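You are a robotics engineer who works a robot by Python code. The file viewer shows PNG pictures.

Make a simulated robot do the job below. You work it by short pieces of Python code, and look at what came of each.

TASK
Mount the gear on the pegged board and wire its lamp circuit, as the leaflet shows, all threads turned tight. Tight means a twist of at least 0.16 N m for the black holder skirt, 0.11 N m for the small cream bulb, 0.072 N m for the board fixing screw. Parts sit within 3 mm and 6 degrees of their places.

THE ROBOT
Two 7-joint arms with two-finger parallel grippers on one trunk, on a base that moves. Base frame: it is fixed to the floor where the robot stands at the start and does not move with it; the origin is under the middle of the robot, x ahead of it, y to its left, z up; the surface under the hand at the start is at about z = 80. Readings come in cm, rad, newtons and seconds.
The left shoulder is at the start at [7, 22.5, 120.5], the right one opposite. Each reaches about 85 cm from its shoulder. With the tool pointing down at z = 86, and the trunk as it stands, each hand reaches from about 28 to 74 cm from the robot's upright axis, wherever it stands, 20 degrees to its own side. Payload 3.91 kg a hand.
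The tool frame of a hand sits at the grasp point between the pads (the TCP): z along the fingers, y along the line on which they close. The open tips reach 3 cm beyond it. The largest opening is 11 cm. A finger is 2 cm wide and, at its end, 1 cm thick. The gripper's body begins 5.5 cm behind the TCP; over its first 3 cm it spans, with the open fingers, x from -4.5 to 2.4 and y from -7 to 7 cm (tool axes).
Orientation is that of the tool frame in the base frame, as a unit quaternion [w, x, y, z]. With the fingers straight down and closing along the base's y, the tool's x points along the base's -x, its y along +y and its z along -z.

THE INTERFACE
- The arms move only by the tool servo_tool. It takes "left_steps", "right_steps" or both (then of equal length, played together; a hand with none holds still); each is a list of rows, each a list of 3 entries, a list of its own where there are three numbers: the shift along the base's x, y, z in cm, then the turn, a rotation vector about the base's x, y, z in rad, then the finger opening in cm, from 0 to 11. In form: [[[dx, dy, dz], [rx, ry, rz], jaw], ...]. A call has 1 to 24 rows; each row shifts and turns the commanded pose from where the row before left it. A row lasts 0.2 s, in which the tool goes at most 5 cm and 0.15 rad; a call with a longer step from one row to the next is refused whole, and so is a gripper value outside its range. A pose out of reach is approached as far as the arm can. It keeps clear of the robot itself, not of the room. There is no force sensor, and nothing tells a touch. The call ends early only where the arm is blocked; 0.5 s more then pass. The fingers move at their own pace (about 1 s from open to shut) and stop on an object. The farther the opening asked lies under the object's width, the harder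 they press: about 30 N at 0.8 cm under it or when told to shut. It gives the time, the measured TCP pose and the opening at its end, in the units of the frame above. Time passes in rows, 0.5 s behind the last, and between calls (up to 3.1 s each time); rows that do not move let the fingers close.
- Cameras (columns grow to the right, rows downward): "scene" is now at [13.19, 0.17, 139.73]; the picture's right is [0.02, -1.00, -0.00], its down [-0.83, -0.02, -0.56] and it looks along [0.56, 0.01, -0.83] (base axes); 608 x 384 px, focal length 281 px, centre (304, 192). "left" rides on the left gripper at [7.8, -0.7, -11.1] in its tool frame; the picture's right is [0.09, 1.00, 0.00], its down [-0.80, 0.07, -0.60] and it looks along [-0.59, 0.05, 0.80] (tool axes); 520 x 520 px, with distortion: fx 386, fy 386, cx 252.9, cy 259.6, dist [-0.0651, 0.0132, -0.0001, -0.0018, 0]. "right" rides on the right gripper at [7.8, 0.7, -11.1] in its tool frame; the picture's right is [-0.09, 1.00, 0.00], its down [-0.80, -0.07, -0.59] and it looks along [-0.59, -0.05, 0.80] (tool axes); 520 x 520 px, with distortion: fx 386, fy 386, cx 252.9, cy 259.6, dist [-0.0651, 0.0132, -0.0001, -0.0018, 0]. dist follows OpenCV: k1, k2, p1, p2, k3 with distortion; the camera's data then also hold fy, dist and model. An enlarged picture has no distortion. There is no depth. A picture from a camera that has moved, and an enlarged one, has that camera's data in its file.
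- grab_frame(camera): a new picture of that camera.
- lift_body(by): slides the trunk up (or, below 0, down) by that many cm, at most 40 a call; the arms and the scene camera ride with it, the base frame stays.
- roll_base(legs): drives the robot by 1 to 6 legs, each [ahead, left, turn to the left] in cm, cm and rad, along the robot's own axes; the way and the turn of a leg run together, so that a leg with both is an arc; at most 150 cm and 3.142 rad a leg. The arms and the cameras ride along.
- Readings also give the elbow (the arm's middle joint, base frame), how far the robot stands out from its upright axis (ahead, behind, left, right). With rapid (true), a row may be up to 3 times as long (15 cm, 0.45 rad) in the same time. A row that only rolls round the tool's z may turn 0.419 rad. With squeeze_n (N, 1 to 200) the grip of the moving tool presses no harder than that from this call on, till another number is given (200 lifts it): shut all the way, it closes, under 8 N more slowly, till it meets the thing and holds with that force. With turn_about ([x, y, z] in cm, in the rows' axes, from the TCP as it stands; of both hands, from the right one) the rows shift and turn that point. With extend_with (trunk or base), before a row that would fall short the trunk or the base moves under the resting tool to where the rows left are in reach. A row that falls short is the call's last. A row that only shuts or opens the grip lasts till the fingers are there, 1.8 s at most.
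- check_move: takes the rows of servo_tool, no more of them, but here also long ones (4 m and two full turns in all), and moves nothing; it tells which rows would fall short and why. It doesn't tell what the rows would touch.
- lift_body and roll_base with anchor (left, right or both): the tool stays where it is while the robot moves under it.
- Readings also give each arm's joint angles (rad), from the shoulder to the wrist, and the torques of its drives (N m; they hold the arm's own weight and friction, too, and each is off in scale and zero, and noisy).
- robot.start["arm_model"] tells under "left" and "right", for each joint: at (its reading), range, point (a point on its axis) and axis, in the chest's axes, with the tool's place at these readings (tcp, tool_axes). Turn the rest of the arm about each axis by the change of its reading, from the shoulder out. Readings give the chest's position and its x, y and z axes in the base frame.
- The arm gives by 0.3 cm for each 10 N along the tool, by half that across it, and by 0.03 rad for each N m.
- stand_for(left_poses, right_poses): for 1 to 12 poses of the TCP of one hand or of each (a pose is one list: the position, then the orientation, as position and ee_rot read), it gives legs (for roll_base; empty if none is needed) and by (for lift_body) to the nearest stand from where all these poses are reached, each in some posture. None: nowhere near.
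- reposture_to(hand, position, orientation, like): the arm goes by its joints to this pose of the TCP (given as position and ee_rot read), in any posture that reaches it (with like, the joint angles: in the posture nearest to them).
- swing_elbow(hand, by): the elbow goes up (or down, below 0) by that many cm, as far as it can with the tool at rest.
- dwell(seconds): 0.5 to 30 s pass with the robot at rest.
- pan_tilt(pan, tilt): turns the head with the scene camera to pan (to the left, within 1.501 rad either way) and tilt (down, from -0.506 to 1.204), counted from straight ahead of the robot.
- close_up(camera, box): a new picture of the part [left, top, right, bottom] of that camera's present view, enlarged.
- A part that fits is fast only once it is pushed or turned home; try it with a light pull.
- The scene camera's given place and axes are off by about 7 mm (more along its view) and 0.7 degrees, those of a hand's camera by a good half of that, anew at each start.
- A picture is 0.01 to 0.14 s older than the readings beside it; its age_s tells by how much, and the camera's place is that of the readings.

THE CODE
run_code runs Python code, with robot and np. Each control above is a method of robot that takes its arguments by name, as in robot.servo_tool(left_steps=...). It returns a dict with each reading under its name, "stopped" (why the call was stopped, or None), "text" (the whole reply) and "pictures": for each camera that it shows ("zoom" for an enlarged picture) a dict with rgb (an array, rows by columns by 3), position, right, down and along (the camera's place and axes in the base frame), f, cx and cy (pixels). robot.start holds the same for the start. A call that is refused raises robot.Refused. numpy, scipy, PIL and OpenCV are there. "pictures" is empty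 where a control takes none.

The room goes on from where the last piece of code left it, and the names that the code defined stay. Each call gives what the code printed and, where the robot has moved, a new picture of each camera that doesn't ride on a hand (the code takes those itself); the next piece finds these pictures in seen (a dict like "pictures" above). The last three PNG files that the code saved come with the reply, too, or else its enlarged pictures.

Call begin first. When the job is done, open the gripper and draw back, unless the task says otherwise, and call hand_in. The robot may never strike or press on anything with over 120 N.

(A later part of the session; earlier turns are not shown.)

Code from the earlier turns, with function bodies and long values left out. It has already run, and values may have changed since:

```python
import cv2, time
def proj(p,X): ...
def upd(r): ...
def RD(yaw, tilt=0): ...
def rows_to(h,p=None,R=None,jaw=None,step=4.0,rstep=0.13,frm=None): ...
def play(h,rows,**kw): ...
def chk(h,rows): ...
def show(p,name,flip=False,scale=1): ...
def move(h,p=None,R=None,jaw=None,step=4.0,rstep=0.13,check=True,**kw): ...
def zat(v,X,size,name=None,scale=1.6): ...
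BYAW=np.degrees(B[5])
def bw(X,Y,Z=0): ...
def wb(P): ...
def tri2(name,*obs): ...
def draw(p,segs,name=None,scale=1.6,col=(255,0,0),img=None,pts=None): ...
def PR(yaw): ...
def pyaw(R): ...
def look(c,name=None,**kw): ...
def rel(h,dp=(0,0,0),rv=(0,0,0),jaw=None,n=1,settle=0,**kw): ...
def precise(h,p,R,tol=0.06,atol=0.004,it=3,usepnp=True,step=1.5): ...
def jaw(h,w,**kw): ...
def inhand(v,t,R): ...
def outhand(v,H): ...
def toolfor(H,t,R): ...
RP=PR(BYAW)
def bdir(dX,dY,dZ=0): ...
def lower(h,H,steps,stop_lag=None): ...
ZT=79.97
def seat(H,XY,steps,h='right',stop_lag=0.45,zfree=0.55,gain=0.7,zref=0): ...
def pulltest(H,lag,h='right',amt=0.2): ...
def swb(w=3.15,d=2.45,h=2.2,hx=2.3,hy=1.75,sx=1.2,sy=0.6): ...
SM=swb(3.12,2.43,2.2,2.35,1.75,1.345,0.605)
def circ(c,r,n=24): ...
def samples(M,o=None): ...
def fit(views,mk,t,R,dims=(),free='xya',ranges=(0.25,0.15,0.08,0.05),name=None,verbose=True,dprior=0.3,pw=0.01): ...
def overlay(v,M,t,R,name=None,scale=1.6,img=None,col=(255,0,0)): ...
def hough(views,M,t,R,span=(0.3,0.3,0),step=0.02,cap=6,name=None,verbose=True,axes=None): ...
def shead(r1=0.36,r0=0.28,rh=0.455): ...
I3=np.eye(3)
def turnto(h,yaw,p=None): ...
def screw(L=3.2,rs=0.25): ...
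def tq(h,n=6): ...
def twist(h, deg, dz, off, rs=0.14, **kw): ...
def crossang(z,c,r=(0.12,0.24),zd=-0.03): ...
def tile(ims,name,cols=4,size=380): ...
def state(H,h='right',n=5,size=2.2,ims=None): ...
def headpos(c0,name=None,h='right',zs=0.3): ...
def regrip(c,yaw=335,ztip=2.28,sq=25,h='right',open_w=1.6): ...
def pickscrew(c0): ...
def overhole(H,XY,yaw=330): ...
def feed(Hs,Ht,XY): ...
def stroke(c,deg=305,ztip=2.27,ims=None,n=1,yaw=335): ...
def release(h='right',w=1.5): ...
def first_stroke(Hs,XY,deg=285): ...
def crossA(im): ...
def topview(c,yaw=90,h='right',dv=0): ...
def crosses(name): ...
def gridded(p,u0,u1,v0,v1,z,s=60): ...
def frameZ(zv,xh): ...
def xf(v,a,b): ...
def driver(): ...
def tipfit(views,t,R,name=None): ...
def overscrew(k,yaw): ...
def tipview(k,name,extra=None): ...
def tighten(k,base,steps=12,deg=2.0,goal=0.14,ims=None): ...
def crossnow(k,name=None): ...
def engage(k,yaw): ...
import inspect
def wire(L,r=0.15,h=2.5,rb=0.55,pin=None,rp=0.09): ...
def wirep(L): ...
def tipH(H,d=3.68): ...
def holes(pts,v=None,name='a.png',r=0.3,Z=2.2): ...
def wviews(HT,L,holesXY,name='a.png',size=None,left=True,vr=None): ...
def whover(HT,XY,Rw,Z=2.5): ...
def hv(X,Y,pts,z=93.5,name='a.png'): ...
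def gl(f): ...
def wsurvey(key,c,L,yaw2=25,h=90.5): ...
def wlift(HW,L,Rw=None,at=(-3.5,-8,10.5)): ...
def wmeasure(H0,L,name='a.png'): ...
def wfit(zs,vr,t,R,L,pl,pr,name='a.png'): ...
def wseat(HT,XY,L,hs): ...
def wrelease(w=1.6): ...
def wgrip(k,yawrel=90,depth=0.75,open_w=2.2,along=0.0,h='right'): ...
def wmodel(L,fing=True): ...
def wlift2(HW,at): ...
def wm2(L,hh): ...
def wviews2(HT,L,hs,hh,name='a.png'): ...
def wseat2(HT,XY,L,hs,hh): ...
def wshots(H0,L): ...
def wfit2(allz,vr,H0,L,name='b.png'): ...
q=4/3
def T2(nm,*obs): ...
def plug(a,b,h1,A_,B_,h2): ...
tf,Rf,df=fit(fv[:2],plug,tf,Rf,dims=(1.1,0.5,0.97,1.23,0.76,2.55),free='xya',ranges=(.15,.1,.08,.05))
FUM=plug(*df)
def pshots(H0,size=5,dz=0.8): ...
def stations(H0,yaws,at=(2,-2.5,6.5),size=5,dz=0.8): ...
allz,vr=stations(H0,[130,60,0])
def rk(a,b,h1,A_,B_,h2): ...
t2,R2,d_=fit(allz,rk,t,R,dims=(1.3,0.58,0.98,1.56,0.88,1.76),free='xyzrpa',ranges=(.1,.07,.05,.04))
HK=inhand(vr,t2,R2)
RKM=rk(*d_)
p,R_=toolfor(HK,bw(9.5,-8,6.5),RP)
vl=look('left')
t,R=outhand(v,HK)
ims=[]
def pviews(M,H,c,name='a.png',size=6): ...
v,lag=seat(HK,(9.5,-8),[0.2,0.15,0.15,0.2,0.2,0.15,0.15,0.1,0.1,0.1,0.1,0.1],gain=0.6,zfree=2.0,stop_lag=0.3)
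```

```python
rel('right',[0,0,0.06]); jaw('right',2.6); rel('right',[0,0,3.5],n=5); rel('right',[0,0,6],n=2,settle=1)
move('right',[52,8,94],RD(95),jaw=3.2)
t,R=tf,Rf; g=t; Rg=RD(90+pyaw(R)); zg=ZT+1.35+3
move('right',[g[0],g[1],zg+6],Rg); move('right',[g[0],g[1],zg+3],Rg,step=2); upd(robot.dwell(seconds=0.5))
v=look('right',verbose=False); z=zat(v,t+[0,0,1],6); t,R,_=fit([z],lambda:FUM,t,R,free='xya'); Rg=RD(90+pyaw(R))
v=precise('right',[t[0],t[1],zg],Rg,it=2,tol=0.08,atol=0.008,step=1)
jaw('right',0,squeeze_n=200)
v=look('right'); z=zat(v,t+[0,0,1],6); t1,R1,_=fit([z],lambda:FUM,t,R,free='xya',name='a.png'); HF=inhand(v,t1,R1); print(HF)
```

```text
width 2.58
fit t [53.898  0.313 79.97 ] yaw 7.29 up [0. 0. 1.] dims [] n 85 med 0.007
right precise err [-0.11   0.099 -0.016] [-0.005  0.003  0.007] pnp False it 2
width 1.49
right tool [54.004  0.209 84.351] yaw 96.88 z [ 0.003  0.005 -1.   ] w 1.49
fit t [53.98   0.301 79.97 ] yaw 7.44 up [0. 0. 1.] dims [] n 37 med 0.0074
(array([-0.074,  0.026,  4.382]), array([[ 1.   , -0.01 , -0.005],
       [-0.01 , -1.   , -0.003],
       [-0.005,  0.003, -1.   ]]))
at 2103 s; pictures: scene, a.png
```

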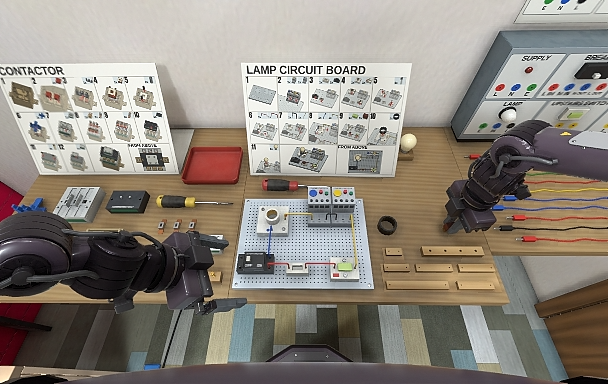

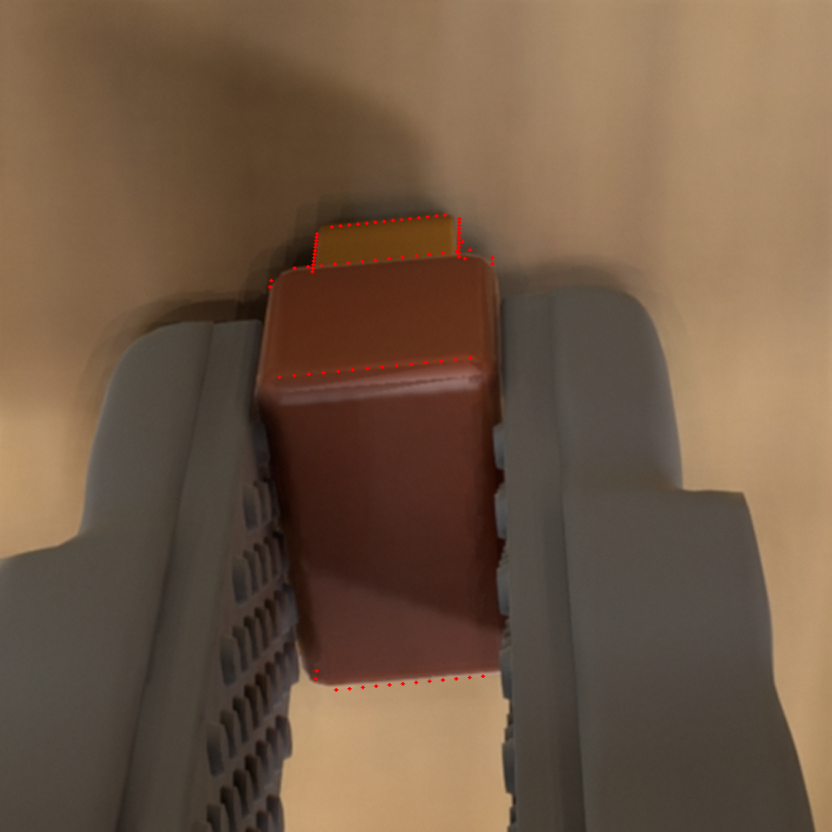

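```python
rel('right',[0,0,2],n=3); rel('right',[0,0,9],n=4,settle=1)
move('left',[42,61,96],RD(-72,35),jaw=11)
H0=(np.array([HF[0][0],0.0,HF[0][2]]),np.diag([1.,-1,-1]))
allz,vr=stations(H0,[60,0],dz=1.0); t,R=outhand(vr,H0)
def fk_(a,b,h1,A_,B_,h2):
    M=plug(a,b,h1,A_,B_,h2); M['boxes']=M['boxes']+[[-1.05,1.2,0.8,2.0,1.25,9],[-1.05,1.2,-2.0,-0.8,1.25,9]]; return M
t2,R2,d_=fit(allz,fk_,t,R,dims=(1.1,0.52,0.98,1.24,0.77,2.58),free='xyzrpa',ranges=(.1,.07,.05,.04)); HF=inhand(vr,t2,R2); print(HF); FUM=fk_(*d_)
ims=[overlay(z,FUM,t2,R2,scale=1.2,col=(0,255,255)) for z in allz]; show(np.vstack([np.hstack(ims[0::2]),np.hstack(ims[1::2])]),'b.png')
```

```text
True True
True True
fit t [48.662 35.324 87.734] yaw -0.65 up [ 0.009 -0.007  1.   ] dims [1.08  0.49  0.962 1.176 0.755 2.683] n 285 med 0.0033
(array([-0.056,  0.003,  4.407]), array([[ 1.   ,  0.002,  0.002],
       [ 0.002, -1.   , -0.005],
       [ 0.002,  0.005, -1.   ]]))
at 2114 s; pictures: scene, b.png
```

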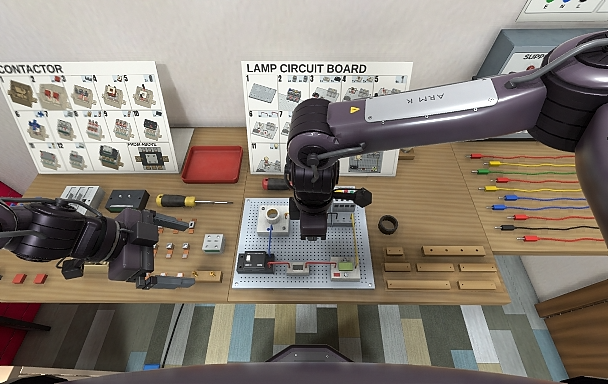

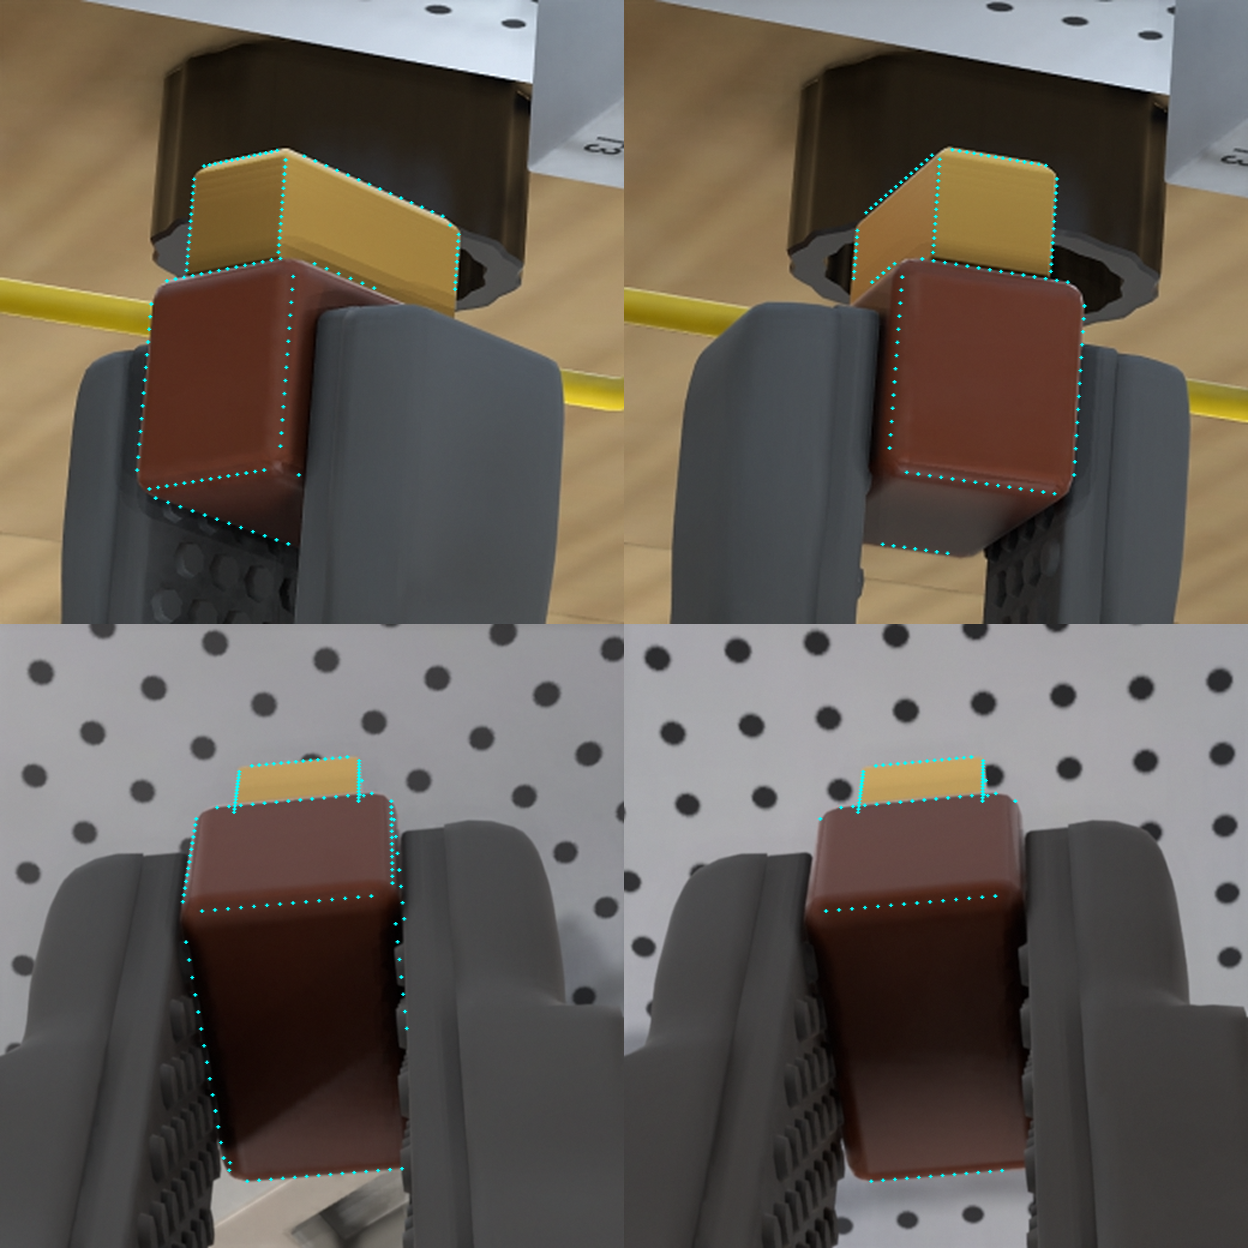

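```python
move('left',[38,59,96],RD(-64,34),jaw=11)
XY=(-1.2,-8)
p,R_=toolfor(HF,bw(*XY,6.5),RP); move('right',p,R_,step=2)
precise('right',*toolfor(HF,bw(*XY,5.6),RP),it=2,tol=0.05)
precise('right',*toolfor(HF,bw(*XY,4.2),RP),it=1,tol=0.05,step=0.7)
precise('right',*toolfor(HF,bw(*XY,3.0),RP),it=1,tol=0.05,step=0.7)
precise('right',*toolfor(HF,bw(*XY,2.5),RP),it=4,tol=0.04,step=0.7)
pviews(FUM,HF,bw(*XY,2.8),'b.png')
v,lag=seat(HF,XY,[0.2,0.15,0.15,0.2,0.2,0.15,0.15,0.1,0.1,0.1,0.1,0.1],gain=0.6,zfree=2.0,stop_lag=0.3)
pviews(FUM,HF,bw(*XY,2.5))
```

```text
right precise err [0.052 0.004 0.059] [-0.004 -0.005 -0.001] pnp True it 2
right precise err [ 0.034  0.04  -0.031] [-0.003  0.003 -0.001] pnp True it 1
right precise err [-0.045 -0.065 -0.088] [0.008 0.002 0.   ] pnp True it 1
right precise err [-0.016 -0.023 -0.009] [-0.001  0.001  0.   ] pnp True it 3
at [-1.227 -7.978  2.509] yaw 0.00156184095135814 up [-0.001 -0.001]
cmd 2.31 at [-1.193 -7.959  2.239] yaw -0.02 up [-0.002 -0.   ] lag -0.07 pnp True w 1.49 tq [13.83, 0.15, 6.8, 1.84]
cmd 2.16 at [-1.185 -7.965  2.169] yaw 0.0 up [-0.001 -0.001] lag 0.01 pnp True w 1.49 tq [13.61, 0.22, 6.89, 1.68]
cmd 2.01 at [-1.181 -7.975  1.973] yaw -0.0 up [-0.002 -0.001] lag -0.04 pnp True w 1.49 tq [13.9, 0.44, 6.86, 1.77]
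cmd 1.81 at [-1.178 -7.985  1.753] yaw -0.0 up [-0.001 -0.001] lag -0.06 pnp True w 1.49 tq [13.76, 0.21, 6.74, 1.79]
cmd 1.61 at [-1.18  -8.001  1.573] yaw -0.01 up [-0.002 -0.   ] lag -0.04 pnp True w 1.49 tq [13.73, 0.11, 6.61, 1.76]
cmd 1.46 at [-1.177 -8.011  1.387] yaw -0.01 up [-0.001 -0.001] lag -0.07 pnp True w 1.49 tq [13.8, 0.26, 6.67, 1.8]
cmd 1.31 at [-1.196 -8.001  1.27 ] yaw 0.01 up [-0.001 -0.002] lag -0.04 pnp True w 1.49 tq [12.8, 0.67, 6.42, 2.27]
cmd 1.21 at [-1.208 -7.994  1.266] yaw 0.0 up [ 0.002 -0.004] lag 0.05 pnp True w 1.49 tq [11.97, 0.58, 5.73, 1.97]
cmd 1.11 at [-1.21  -7.994  1.261] yaw -0.02 up [ 0.002 -0.004] lag 0.15 pnp True w 1.49 tq [12.74, 0.07, 5.52, 2.16]
cmd 1.01 at [-1.209 -7.994  1.263] yaw -0.01 up [ 0.002 -0.005] lag 0.25 pnp True w 1.49 tq [12.06, 0.03, 5.28, 1.65]
cmd 0.91 at [-1.21  -7.994  1.262] yaw -0.01 up [ 0.002 -0.004] lag 0.35 pnp True w 1.49 tq [11.51, -0.04, 4.66, 1.5]
at [-1.21  -7.994  1.261] yaw -0.01503266744908216 up [ 0.002 -0.004]
at 2128 s; pictures: scene, b.png, a.png
```

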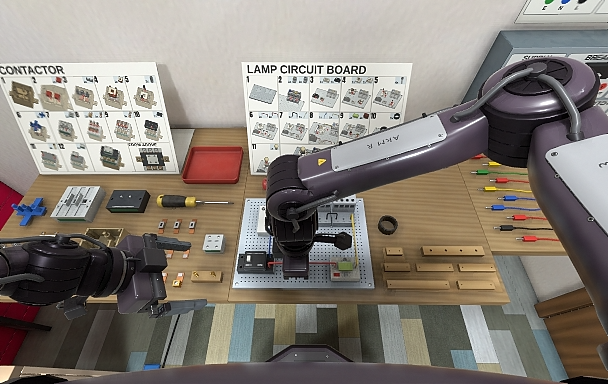

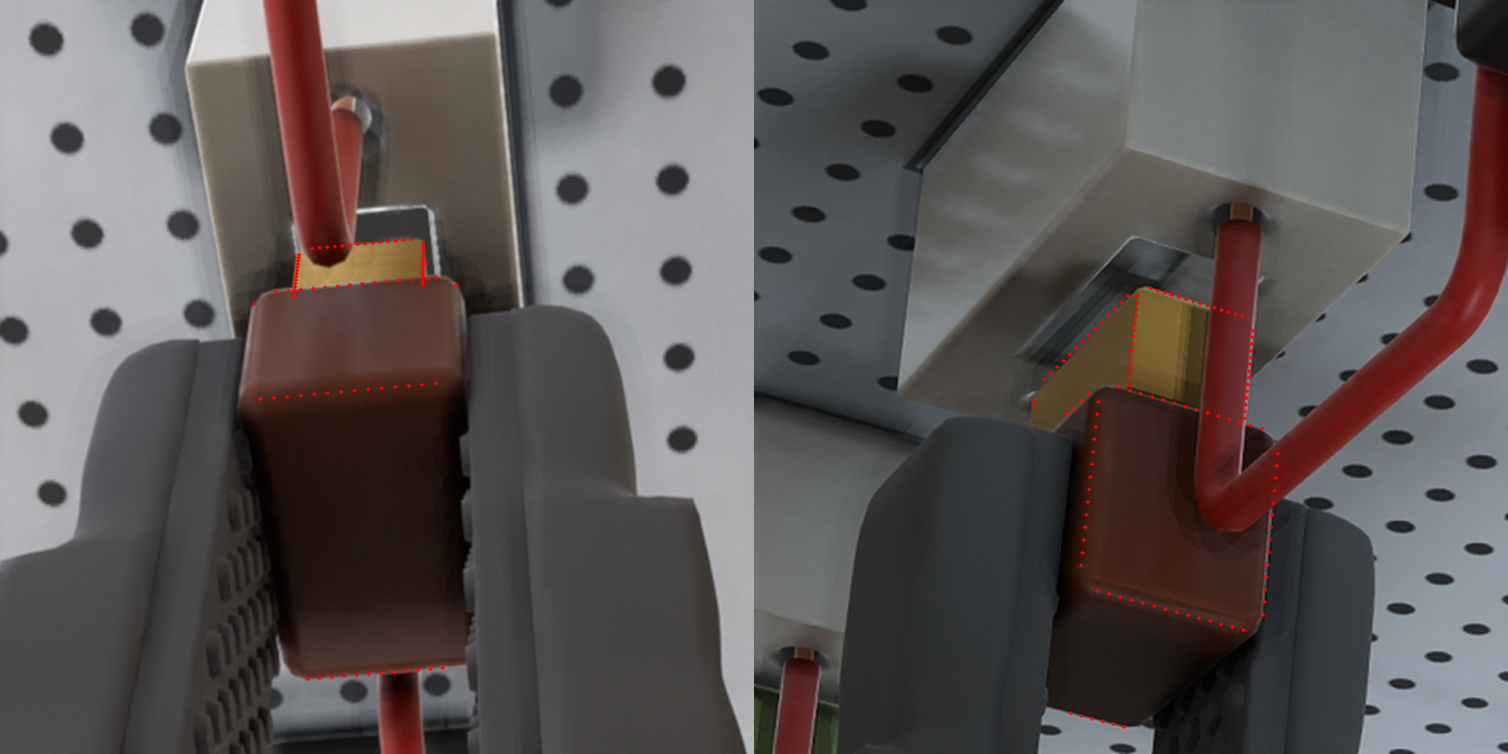

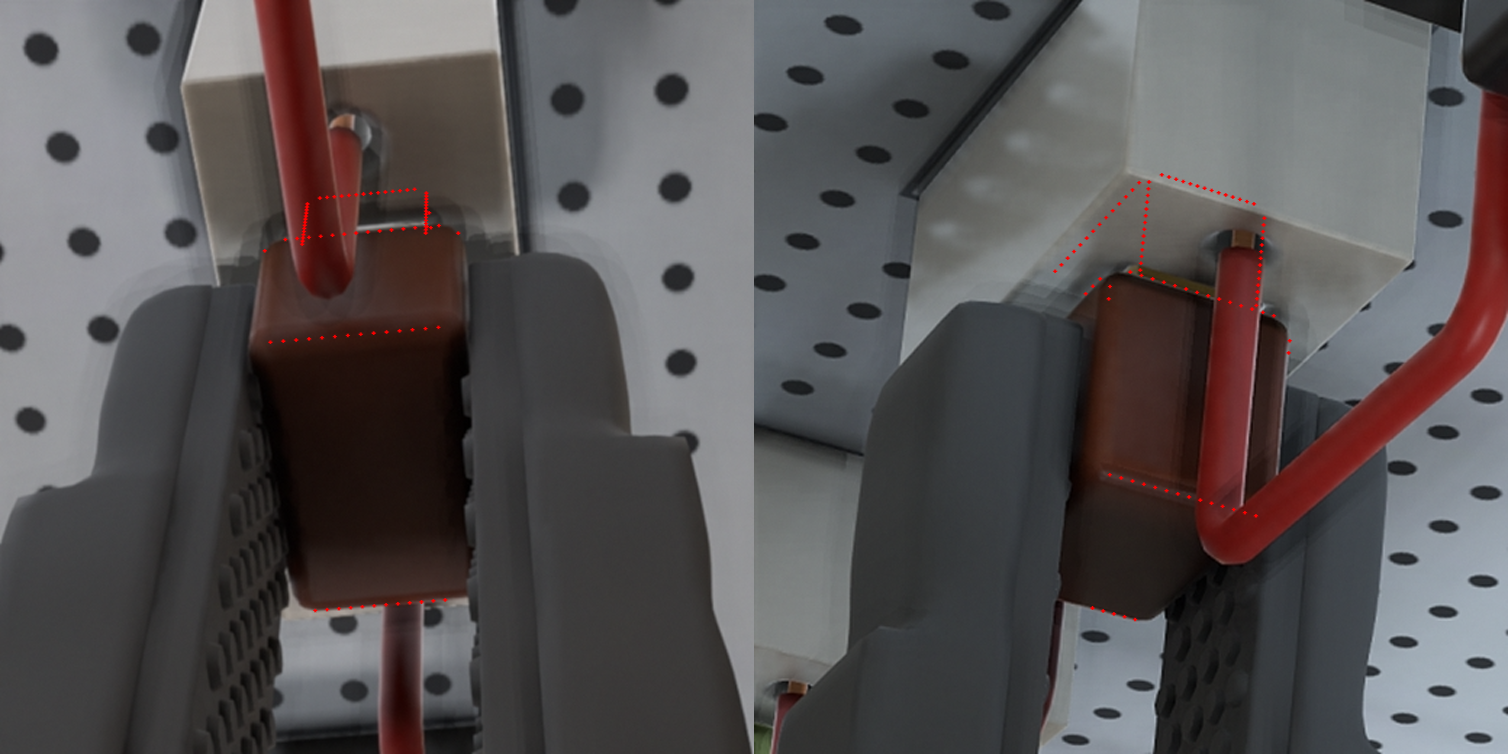

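```python
v=lower('right',HF,[0.1,0.1]); lag+=0.2
d=pulltest(HF,lag,amt=0.17); pviews(FUM,HF,bw(*XY,2.5))
```

```text
cmd 1.16 at [-1.21  -7.993  1.26 ] yaw -0.01 up [ 0.002 -0.004] lag 0.1 pnp True w 1.49 tq [10.78, -0.22, 4.08, 1.36]
cmd 1.06 at [-1.21  -7.993  1.261] yaw -0.02 up [ 0.002 -0.004] lag 0.2 pnp True w 1.49 tq [10.0, -0.39, 3.49, 1.04]
pull: moved 0.002
at [-1.209 -7.994  1.263] yaw -0.046183312097522466 up [ 0.001 -0.005]
at 2130 s; pictures: scene, a.png
```

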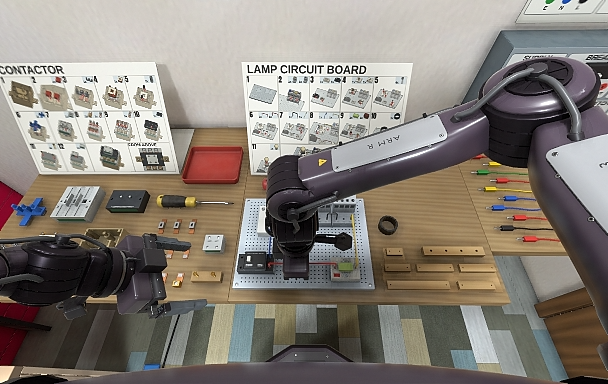

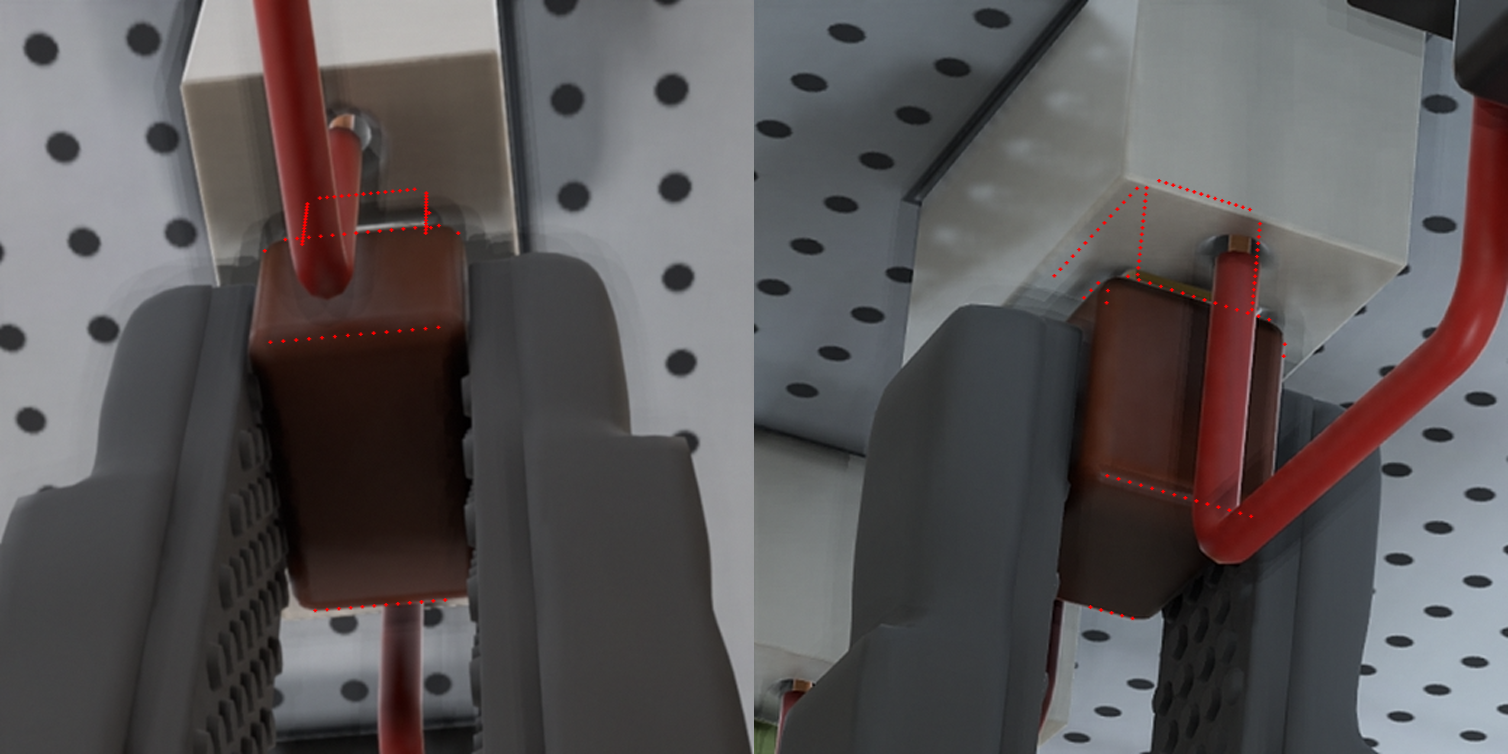

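```python
jaw('right',2.4); rel('right',[0,0,3.5],n=5); rel('right',[0,0,6],n=2,settle=1)
move('right',[50,22,96],RD(70),jaw=11)
ck=np.array([54.5,14.9,81]); K=[]
move('right',[49.5,15,91.5],RD(15,10)); upd(robot.dwell(seconds=0.5)); v=look('right'); K.append(zat(v,ck,7))
move('right',[53,14,93],RD(50)); move('right',[54.5,14,91],RD(90)); upd(robot.dwell(seconds=0.5)); v=look('right'); K.append(zat(v,ck,7))
move('right',[53,14,92],RD(170)); upd(robot.dwell(seconds=0.5)); v=look('right'); K.append(zat(v,ck,7))
show(np.hstack([draw(z,[],scale=1.2) for z in K]),'a.png')
```

```text
width 2.38
pnp n 112 rms 0.1 d [ 0.    -0.017 -0.029 -0.001  0.    -0.   ]
right tool [49.503 14.884 91.455] yaw 14.77 z [ 0.169  0.04  -0.985] w 10.96
pnp n 48 rms 0.09 d [ 0.032  0.034  0.025  0.    -0.    -0.   ]
right tool [54.611 14.025 90.829] yaw 90.01 z [-0.001  0.001 -1.   ] w 10.96
pnp n 71 rms 0.12 d [ 0.084  0.06   0.037 -0.    -0.001  0.   ]
right tool [53.185 14.064 92.045] yaw 170.19 z [-0.004 -0.002 -1.   ] w 10.96
at 2146 s; pictures: scene, a.png
```

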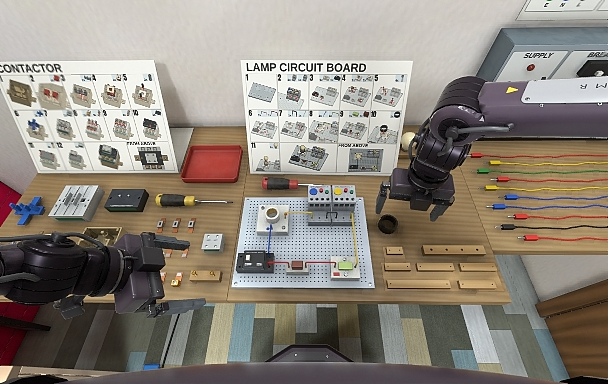

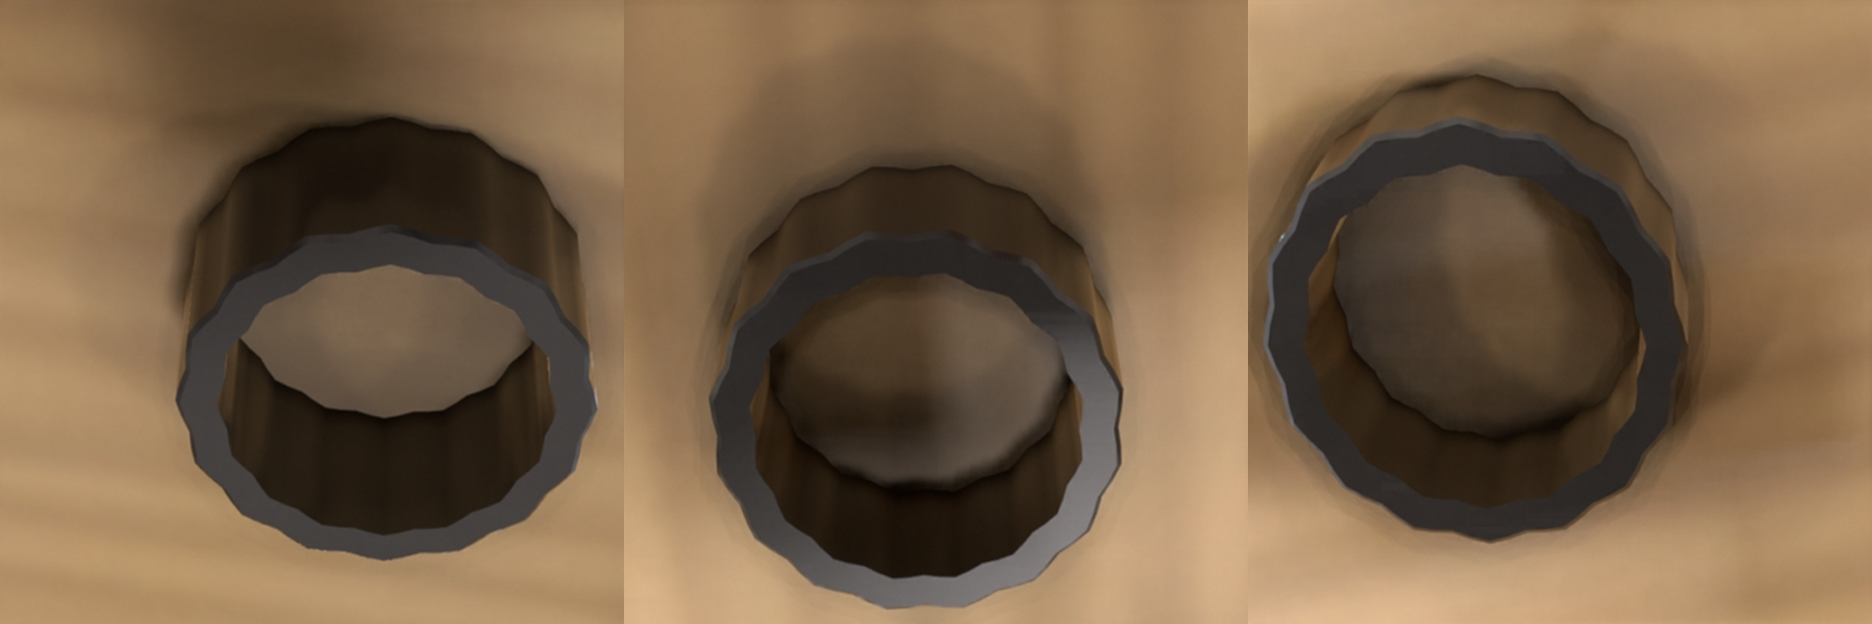

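```python
a=tri2('top c',(K[0],(387*q,398*q)),(K[1],(293*q,423*q)),(K[2],(228*q,335*q)))
def skirt(ro,ri,h):
    return dict(boxes=[],circles=[((0,0,h),ro),((0,0,h),ri)],nc=64,arcs=[((0,0,0),ro,1)],cyls=[((0,0,0.1),(0,0,h-0.1),ro)],n=10)
tk=np.array([a[0],a[1],ZT])
tk,_,dk=fit(K,skirt,tk,I3,dims=(2.25,1.85,a[2]-ZT),free='xy',ranges=(.2,.15,.1,.08))
show(np.hstack([overlay(z,skirt(*dk),tk,I3,scale=1.2) for z in K]),'a.png')
def polar(v,c,Z,r0=1.5,r1=2.6,s=200):
    th=np.radians(np.arange(0,360,0.25)); rr=np.arange(r0,r1,1/s); TH,RR=np.meshgrid(th,rr)
    P=np.stack([c[0]+RR*np.cos(TH),c[1]+RR*np.sin(TH),np.full(TH.shape,Z)],-1); uv=proj(v,P.reshape(-1,3)).reshape(TH.shape+(2,)).astype('float32')
    return cv2.remap(v['rgb'],uv[...,0],uv[...,1],cv2.INTER_CUBIC)
ims=[polar(z,tk,ZT+dk[2]).copy() for z in K]
for im in ims:
    for r_ in(1.8,1.9,2.2,2.3): cv2.line(im,(0,int((r_-1.5)*200)),(1440,int((r_-1.5)*200)),(255,0,0),1)
show(np.vstack(ims),'b.png')
```

```text
top c [54.83 15.76 81.89] [[-0.3, -1.1], [-1.4, 1.2], [0.7, 0.6]]
fit t [54.793 15.764 79.97 ] yaw 90.0 up [0. 0. 1.] dims [2.264 1.842 2.152] n 402 med 0.0159
at 2146 s; pictures: a.png, b.png
```

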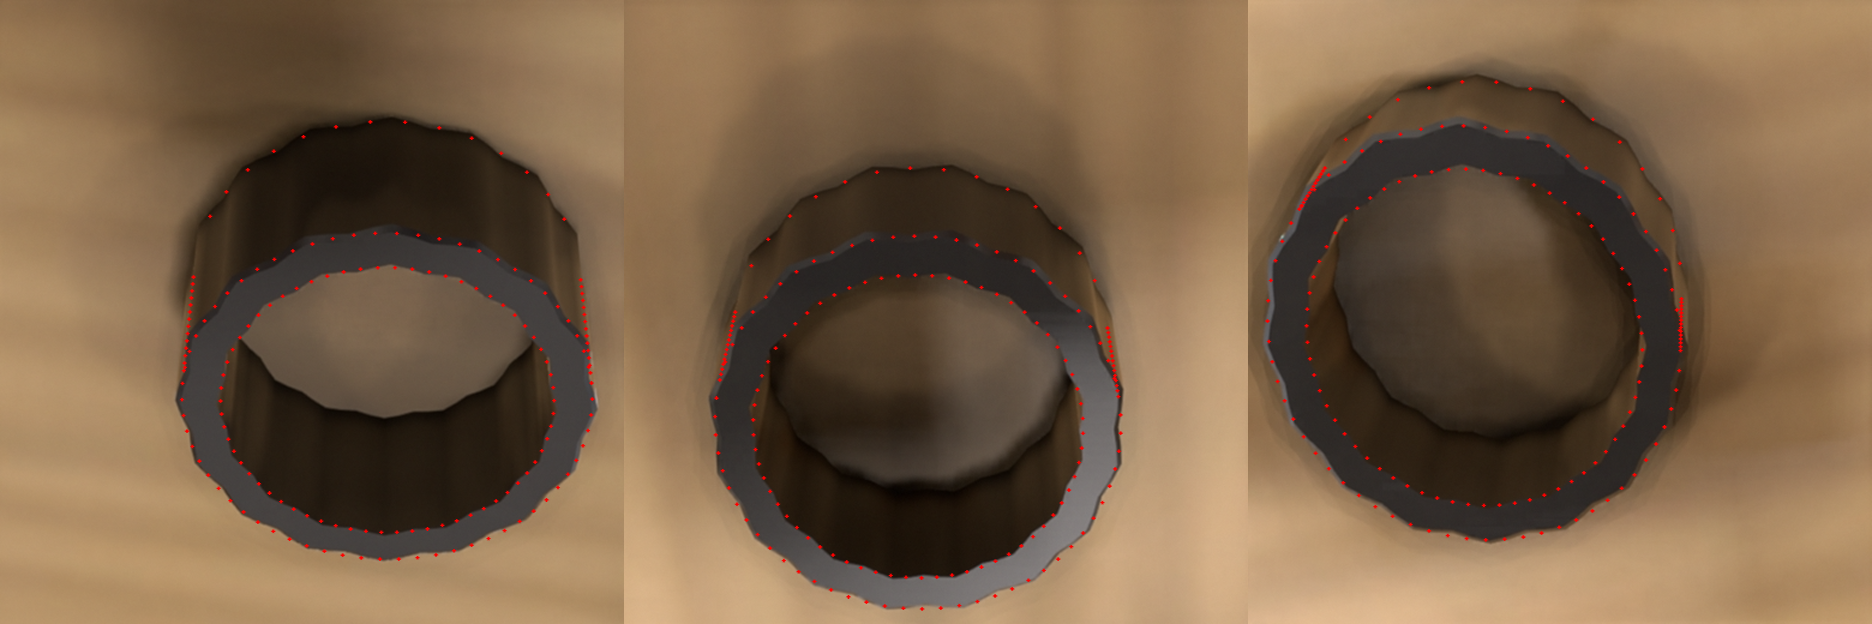

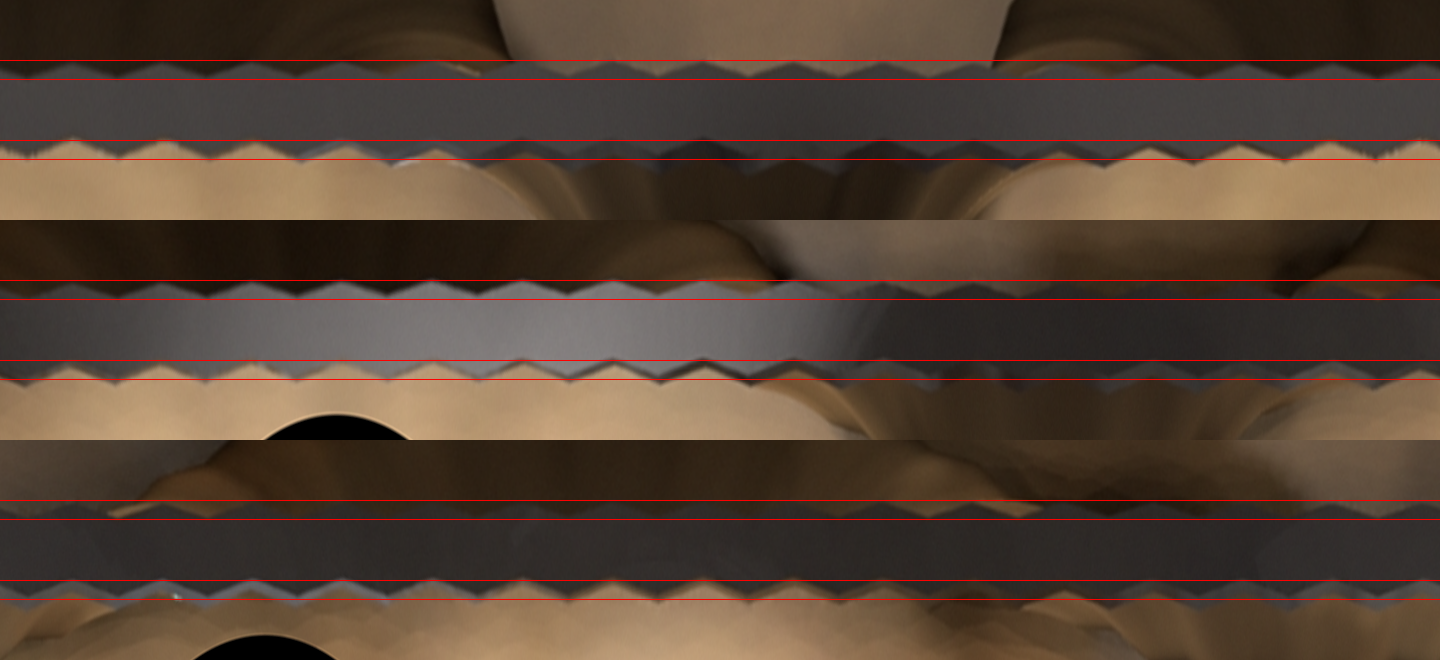

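```python
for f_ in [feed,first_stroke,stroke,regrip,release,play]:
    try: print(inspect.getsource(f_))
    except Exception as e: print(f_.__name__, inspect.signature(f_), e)
SKM=skirt(*dk)
```

```text
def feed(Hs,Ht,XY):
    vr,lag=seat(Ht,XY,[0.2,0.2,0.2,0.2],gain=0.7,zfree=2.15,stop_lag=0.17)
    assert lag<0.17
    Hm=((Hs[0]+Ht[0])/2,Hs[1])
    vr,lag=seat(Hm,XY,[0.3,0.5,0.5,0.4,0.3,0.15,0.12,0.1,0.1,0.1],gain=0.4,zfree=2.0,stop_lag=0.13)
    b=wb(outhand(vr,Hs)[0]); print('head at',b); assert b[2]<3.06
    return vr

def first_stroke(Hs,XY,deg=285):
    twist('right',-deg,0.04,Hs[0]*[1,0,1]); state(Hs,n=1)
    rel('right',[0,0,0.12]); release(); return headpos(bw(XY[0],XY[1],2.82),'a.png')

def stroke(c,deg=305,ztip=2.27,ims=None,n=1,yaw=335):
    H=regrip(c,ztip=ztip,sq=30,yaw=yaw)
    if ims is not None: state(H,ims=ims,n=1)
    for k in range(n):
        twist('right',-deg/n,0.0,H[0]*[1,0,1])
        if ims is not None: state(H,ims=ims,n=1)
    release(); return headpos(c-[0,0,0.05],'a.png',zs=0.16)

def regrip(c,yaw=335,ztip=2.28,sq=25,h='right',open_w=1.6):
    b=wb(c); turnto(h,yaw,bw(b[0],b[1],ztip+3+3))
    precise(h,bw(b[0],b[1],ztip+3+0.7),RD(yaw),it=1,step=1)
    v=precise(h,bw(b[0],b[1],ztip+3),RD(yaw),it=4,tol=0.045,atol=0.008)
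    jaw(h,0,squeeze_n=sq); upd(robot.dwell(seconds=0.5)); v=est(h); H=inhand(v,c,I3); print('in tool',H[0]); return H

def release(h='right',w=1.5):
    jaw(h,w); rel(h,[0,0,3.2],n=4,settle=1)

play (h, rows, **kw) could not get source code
at 2146 s; pictures: none, as the robot has not moved
```

```python
yk=130.9; Rg=RD(yk); zg=ZT+0.9+3
move('right',[tk[0],tk[1],zg+6],Rg,jaw=6.2); move('right',[tk[0],tk[1],zg+2.2],Rg,step=2)
precise('right',[tk[0],tk[1],zg+1.7],Rg,it=1,tol=0.06,atol=0.006,step=1)
v=precise('right',[tk[0],tk[1],zg],Rg,it=2,tol=0.08,atol=0.006,step=1)
jaw('right',0,squeeze_n=15); upd(robot.dwell(seconds=0.5))
v=look('right'); z=zat(v,tk+[0,0,1],7); t1,_,_=fit([z],lambda:SKM,tk,I3,free='xy',name='a.png',ranges=(.15,.1,.08)); HS=inhand(v,t1,I3); print(HS)
for yw in(154,114):
    print(chk('right',rows_to('right',bw(-7.6,4.5,6.1),RD(yw),None,60,0.5)))
```

```text
right precise err [ 0.061 -0.059  0.048] [ 0.001  0.    -0.002] pnp False it 1
right precise err [ 0.062 -0.17  -0.115] [ 0.001 -0.002 -0.003] pnp False it 2
width 4.41
right tool [54.836 15.865 83.936] yaw 131.08 z [ 0.004  0.004 -1.   ] w 4.41
fit t [54.908 15.796 79.97 ] yaw 90.0 up [0. 0. 1.] dims [] n 114 med 0.0168
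(array([0.101, 0.013, 3.966]), array([[ 0.657, -0.754, -0.001],
       [-0.754, -0.657, -0.006],
       [ 0.004,  0.004, -1.   ]]))
every row is in reach
every row is in reach
at 2153 s; pictures: scene, a.png
```

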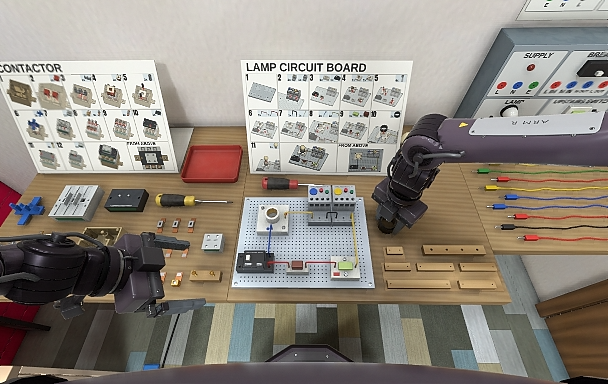

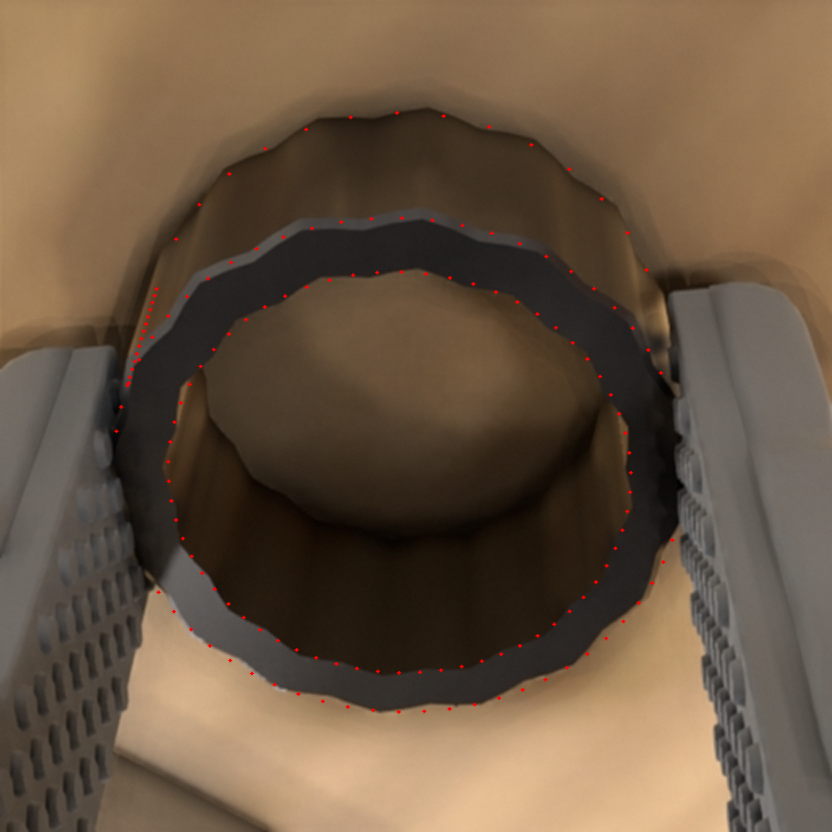

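```python
rel('right',[0,0,2],n=3); rel('right',[0,0,10],n=4,settle=1)
move('left',[47,64,96],RD(-76,35),jaw=11)
H0=(HS[0].copy(),np.diag([1.,-1,-1]))
allz,vr=stations(H0,[90,45],at=(-2,-2,7),size=7,dz=1.0); t,R=outhand(vr,H0)
def sk2(ro,ri,h):
    M=skirt(ro,ri,h); M['boxes']=[[-1.2,1.0,2.2,3.4,0.85,9],[-1.2,1.0,-3.4,-2.2,0.85,9]]; return M
t2,R2,d_=fit(allz,sk2,t,R,dims=dk,free='xyzrp',ranges=(.12,.1,.08)); HS=inhand(vr,t2,R2); print(HS); SKH=sk2(*d_)
ims=[overlay(z,SKH,t2,R2,scale=1.2) for z in allz]; show(np.vstack([np.hstack(ims[0::2]),np.hstack(ims[1::2])]),'b.png')
```

```text
True True
True True
fit t [49.039 39.392 88.385] yaw 44.43 up [-0.001  0.009  1.   ] dims [2.273 1.852 2.177] n 403 med 0.0125
(array([ 0.085, -0.002,  4.033]), array([[ 1.   , -0.   , -0.002],
       [-0.   , -1.   , -0.005],
       [-0.002,  0.005, -1.   ]]))
at 2162 s; pictures: scene, b.png
```

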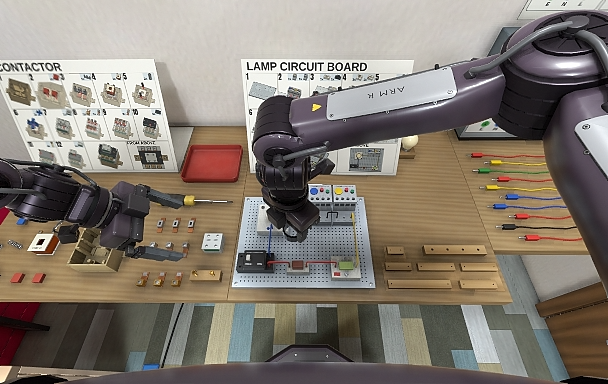

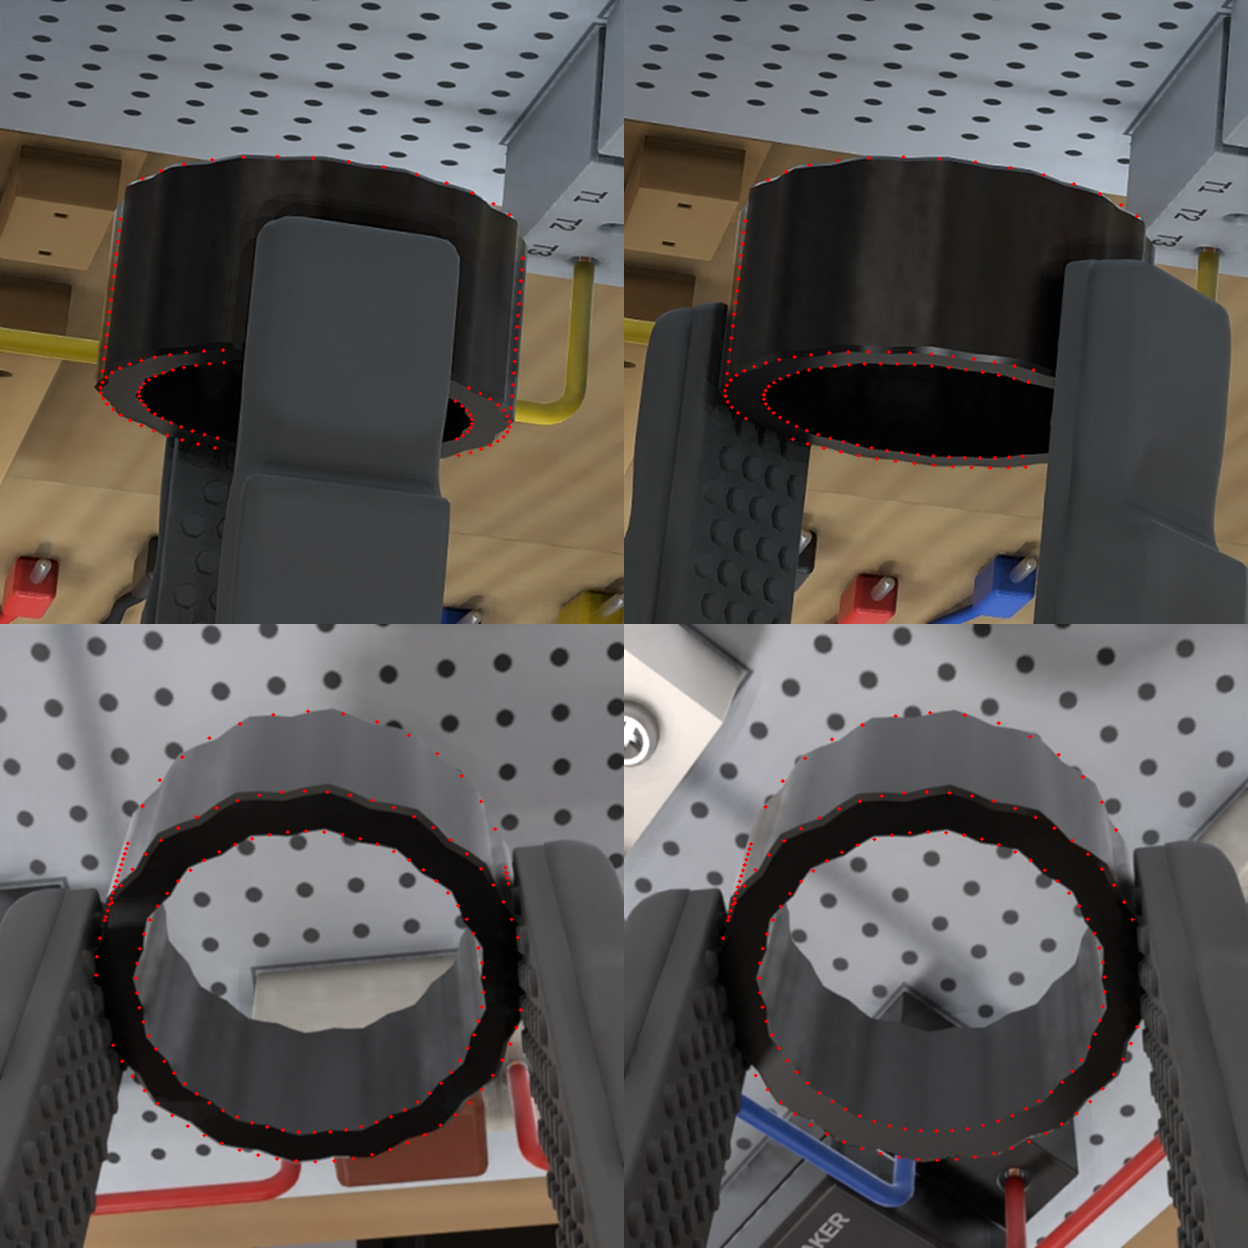

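```python
move('left',[53,65,96],RD(-88,33),jaw=11)
RS=PR(BYAW+55); XY=(-7.6,4.5)
p,R_=toolfor(HS,bw(*XY,7),RS); move('right',p,R_,step=2); upd(robot.dwell(seconds=0.5))
v=look('right'); vl=look('left'); NM=dict(boxes=[],circles=[((0,0,0),1.33),((0,0,0),1.72)],nc=48,cyls=[((0,0,-0.2),(0,0,-2.2),1.8)],n=12)
zn=[zat(vv,bw(*XY,4.2),6) for vv in(v,vl)]
tn,_,dn=fit(zn,lambda a_,b_,c_:dict(boxes=[],circles=[((0,0,0),a_),((0,0,0),b_)],nc=48,cyls=[((0,0,-0.2),(0,0,-2.2),c_)],n=12),bw(*XY,4.6),I3,dims=(1.33,1.74,1.8),free='xyz',ranges=(.08,.06,.04),name='b.png'); print(wb(tn))
precise('right',*toolfor(HS,bw(*XY,5.5),RS),it=1,tol=0.05,step=0.7)
precise('right',*toolfor(HS,bw(*XY,5.0),RS),it=4,tol=0.04,step=0.7)
pviews(SKH,HS,bw(*XY,5),'a.png',size=8)
```

```text
pnp n 244 rms 0.11 d [-0.003 -0.06   0.021  0.    -0.     0.001]
right tool [55.461 44.975 92.366] yaw 144.31 z [ 0.002  0.009 -1.   ] w 4.41
pnp n 164 rms 0.08 d [-0.018 -0.006 -0.064  0.     0.     0.   ]
left tool [53.102 64.991 96.031] yaw -88.24 z [ 0.017 -0.544 -0.839] w 10.97
fit t [55.64  44.811 85.928] yaw 90.0 up [0. 0. 1.] dims [1.343 1.732 1.798] n 188 med 0.0013
[-7.606  4.507  4.563]
right precise err [-0.045  0.     0.031] [0.006 0.    0.001] pnp True it 1
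right precise err [-0.008  0.035  0.014] [-0.002 -0.001  0.001] pnp True it 4
at [-7.573  4.504  4.985] yaw 54.95780139833868 up [ 0.001 -0.002]
at 2170 s; pictures: scene, b.png, a.png
```

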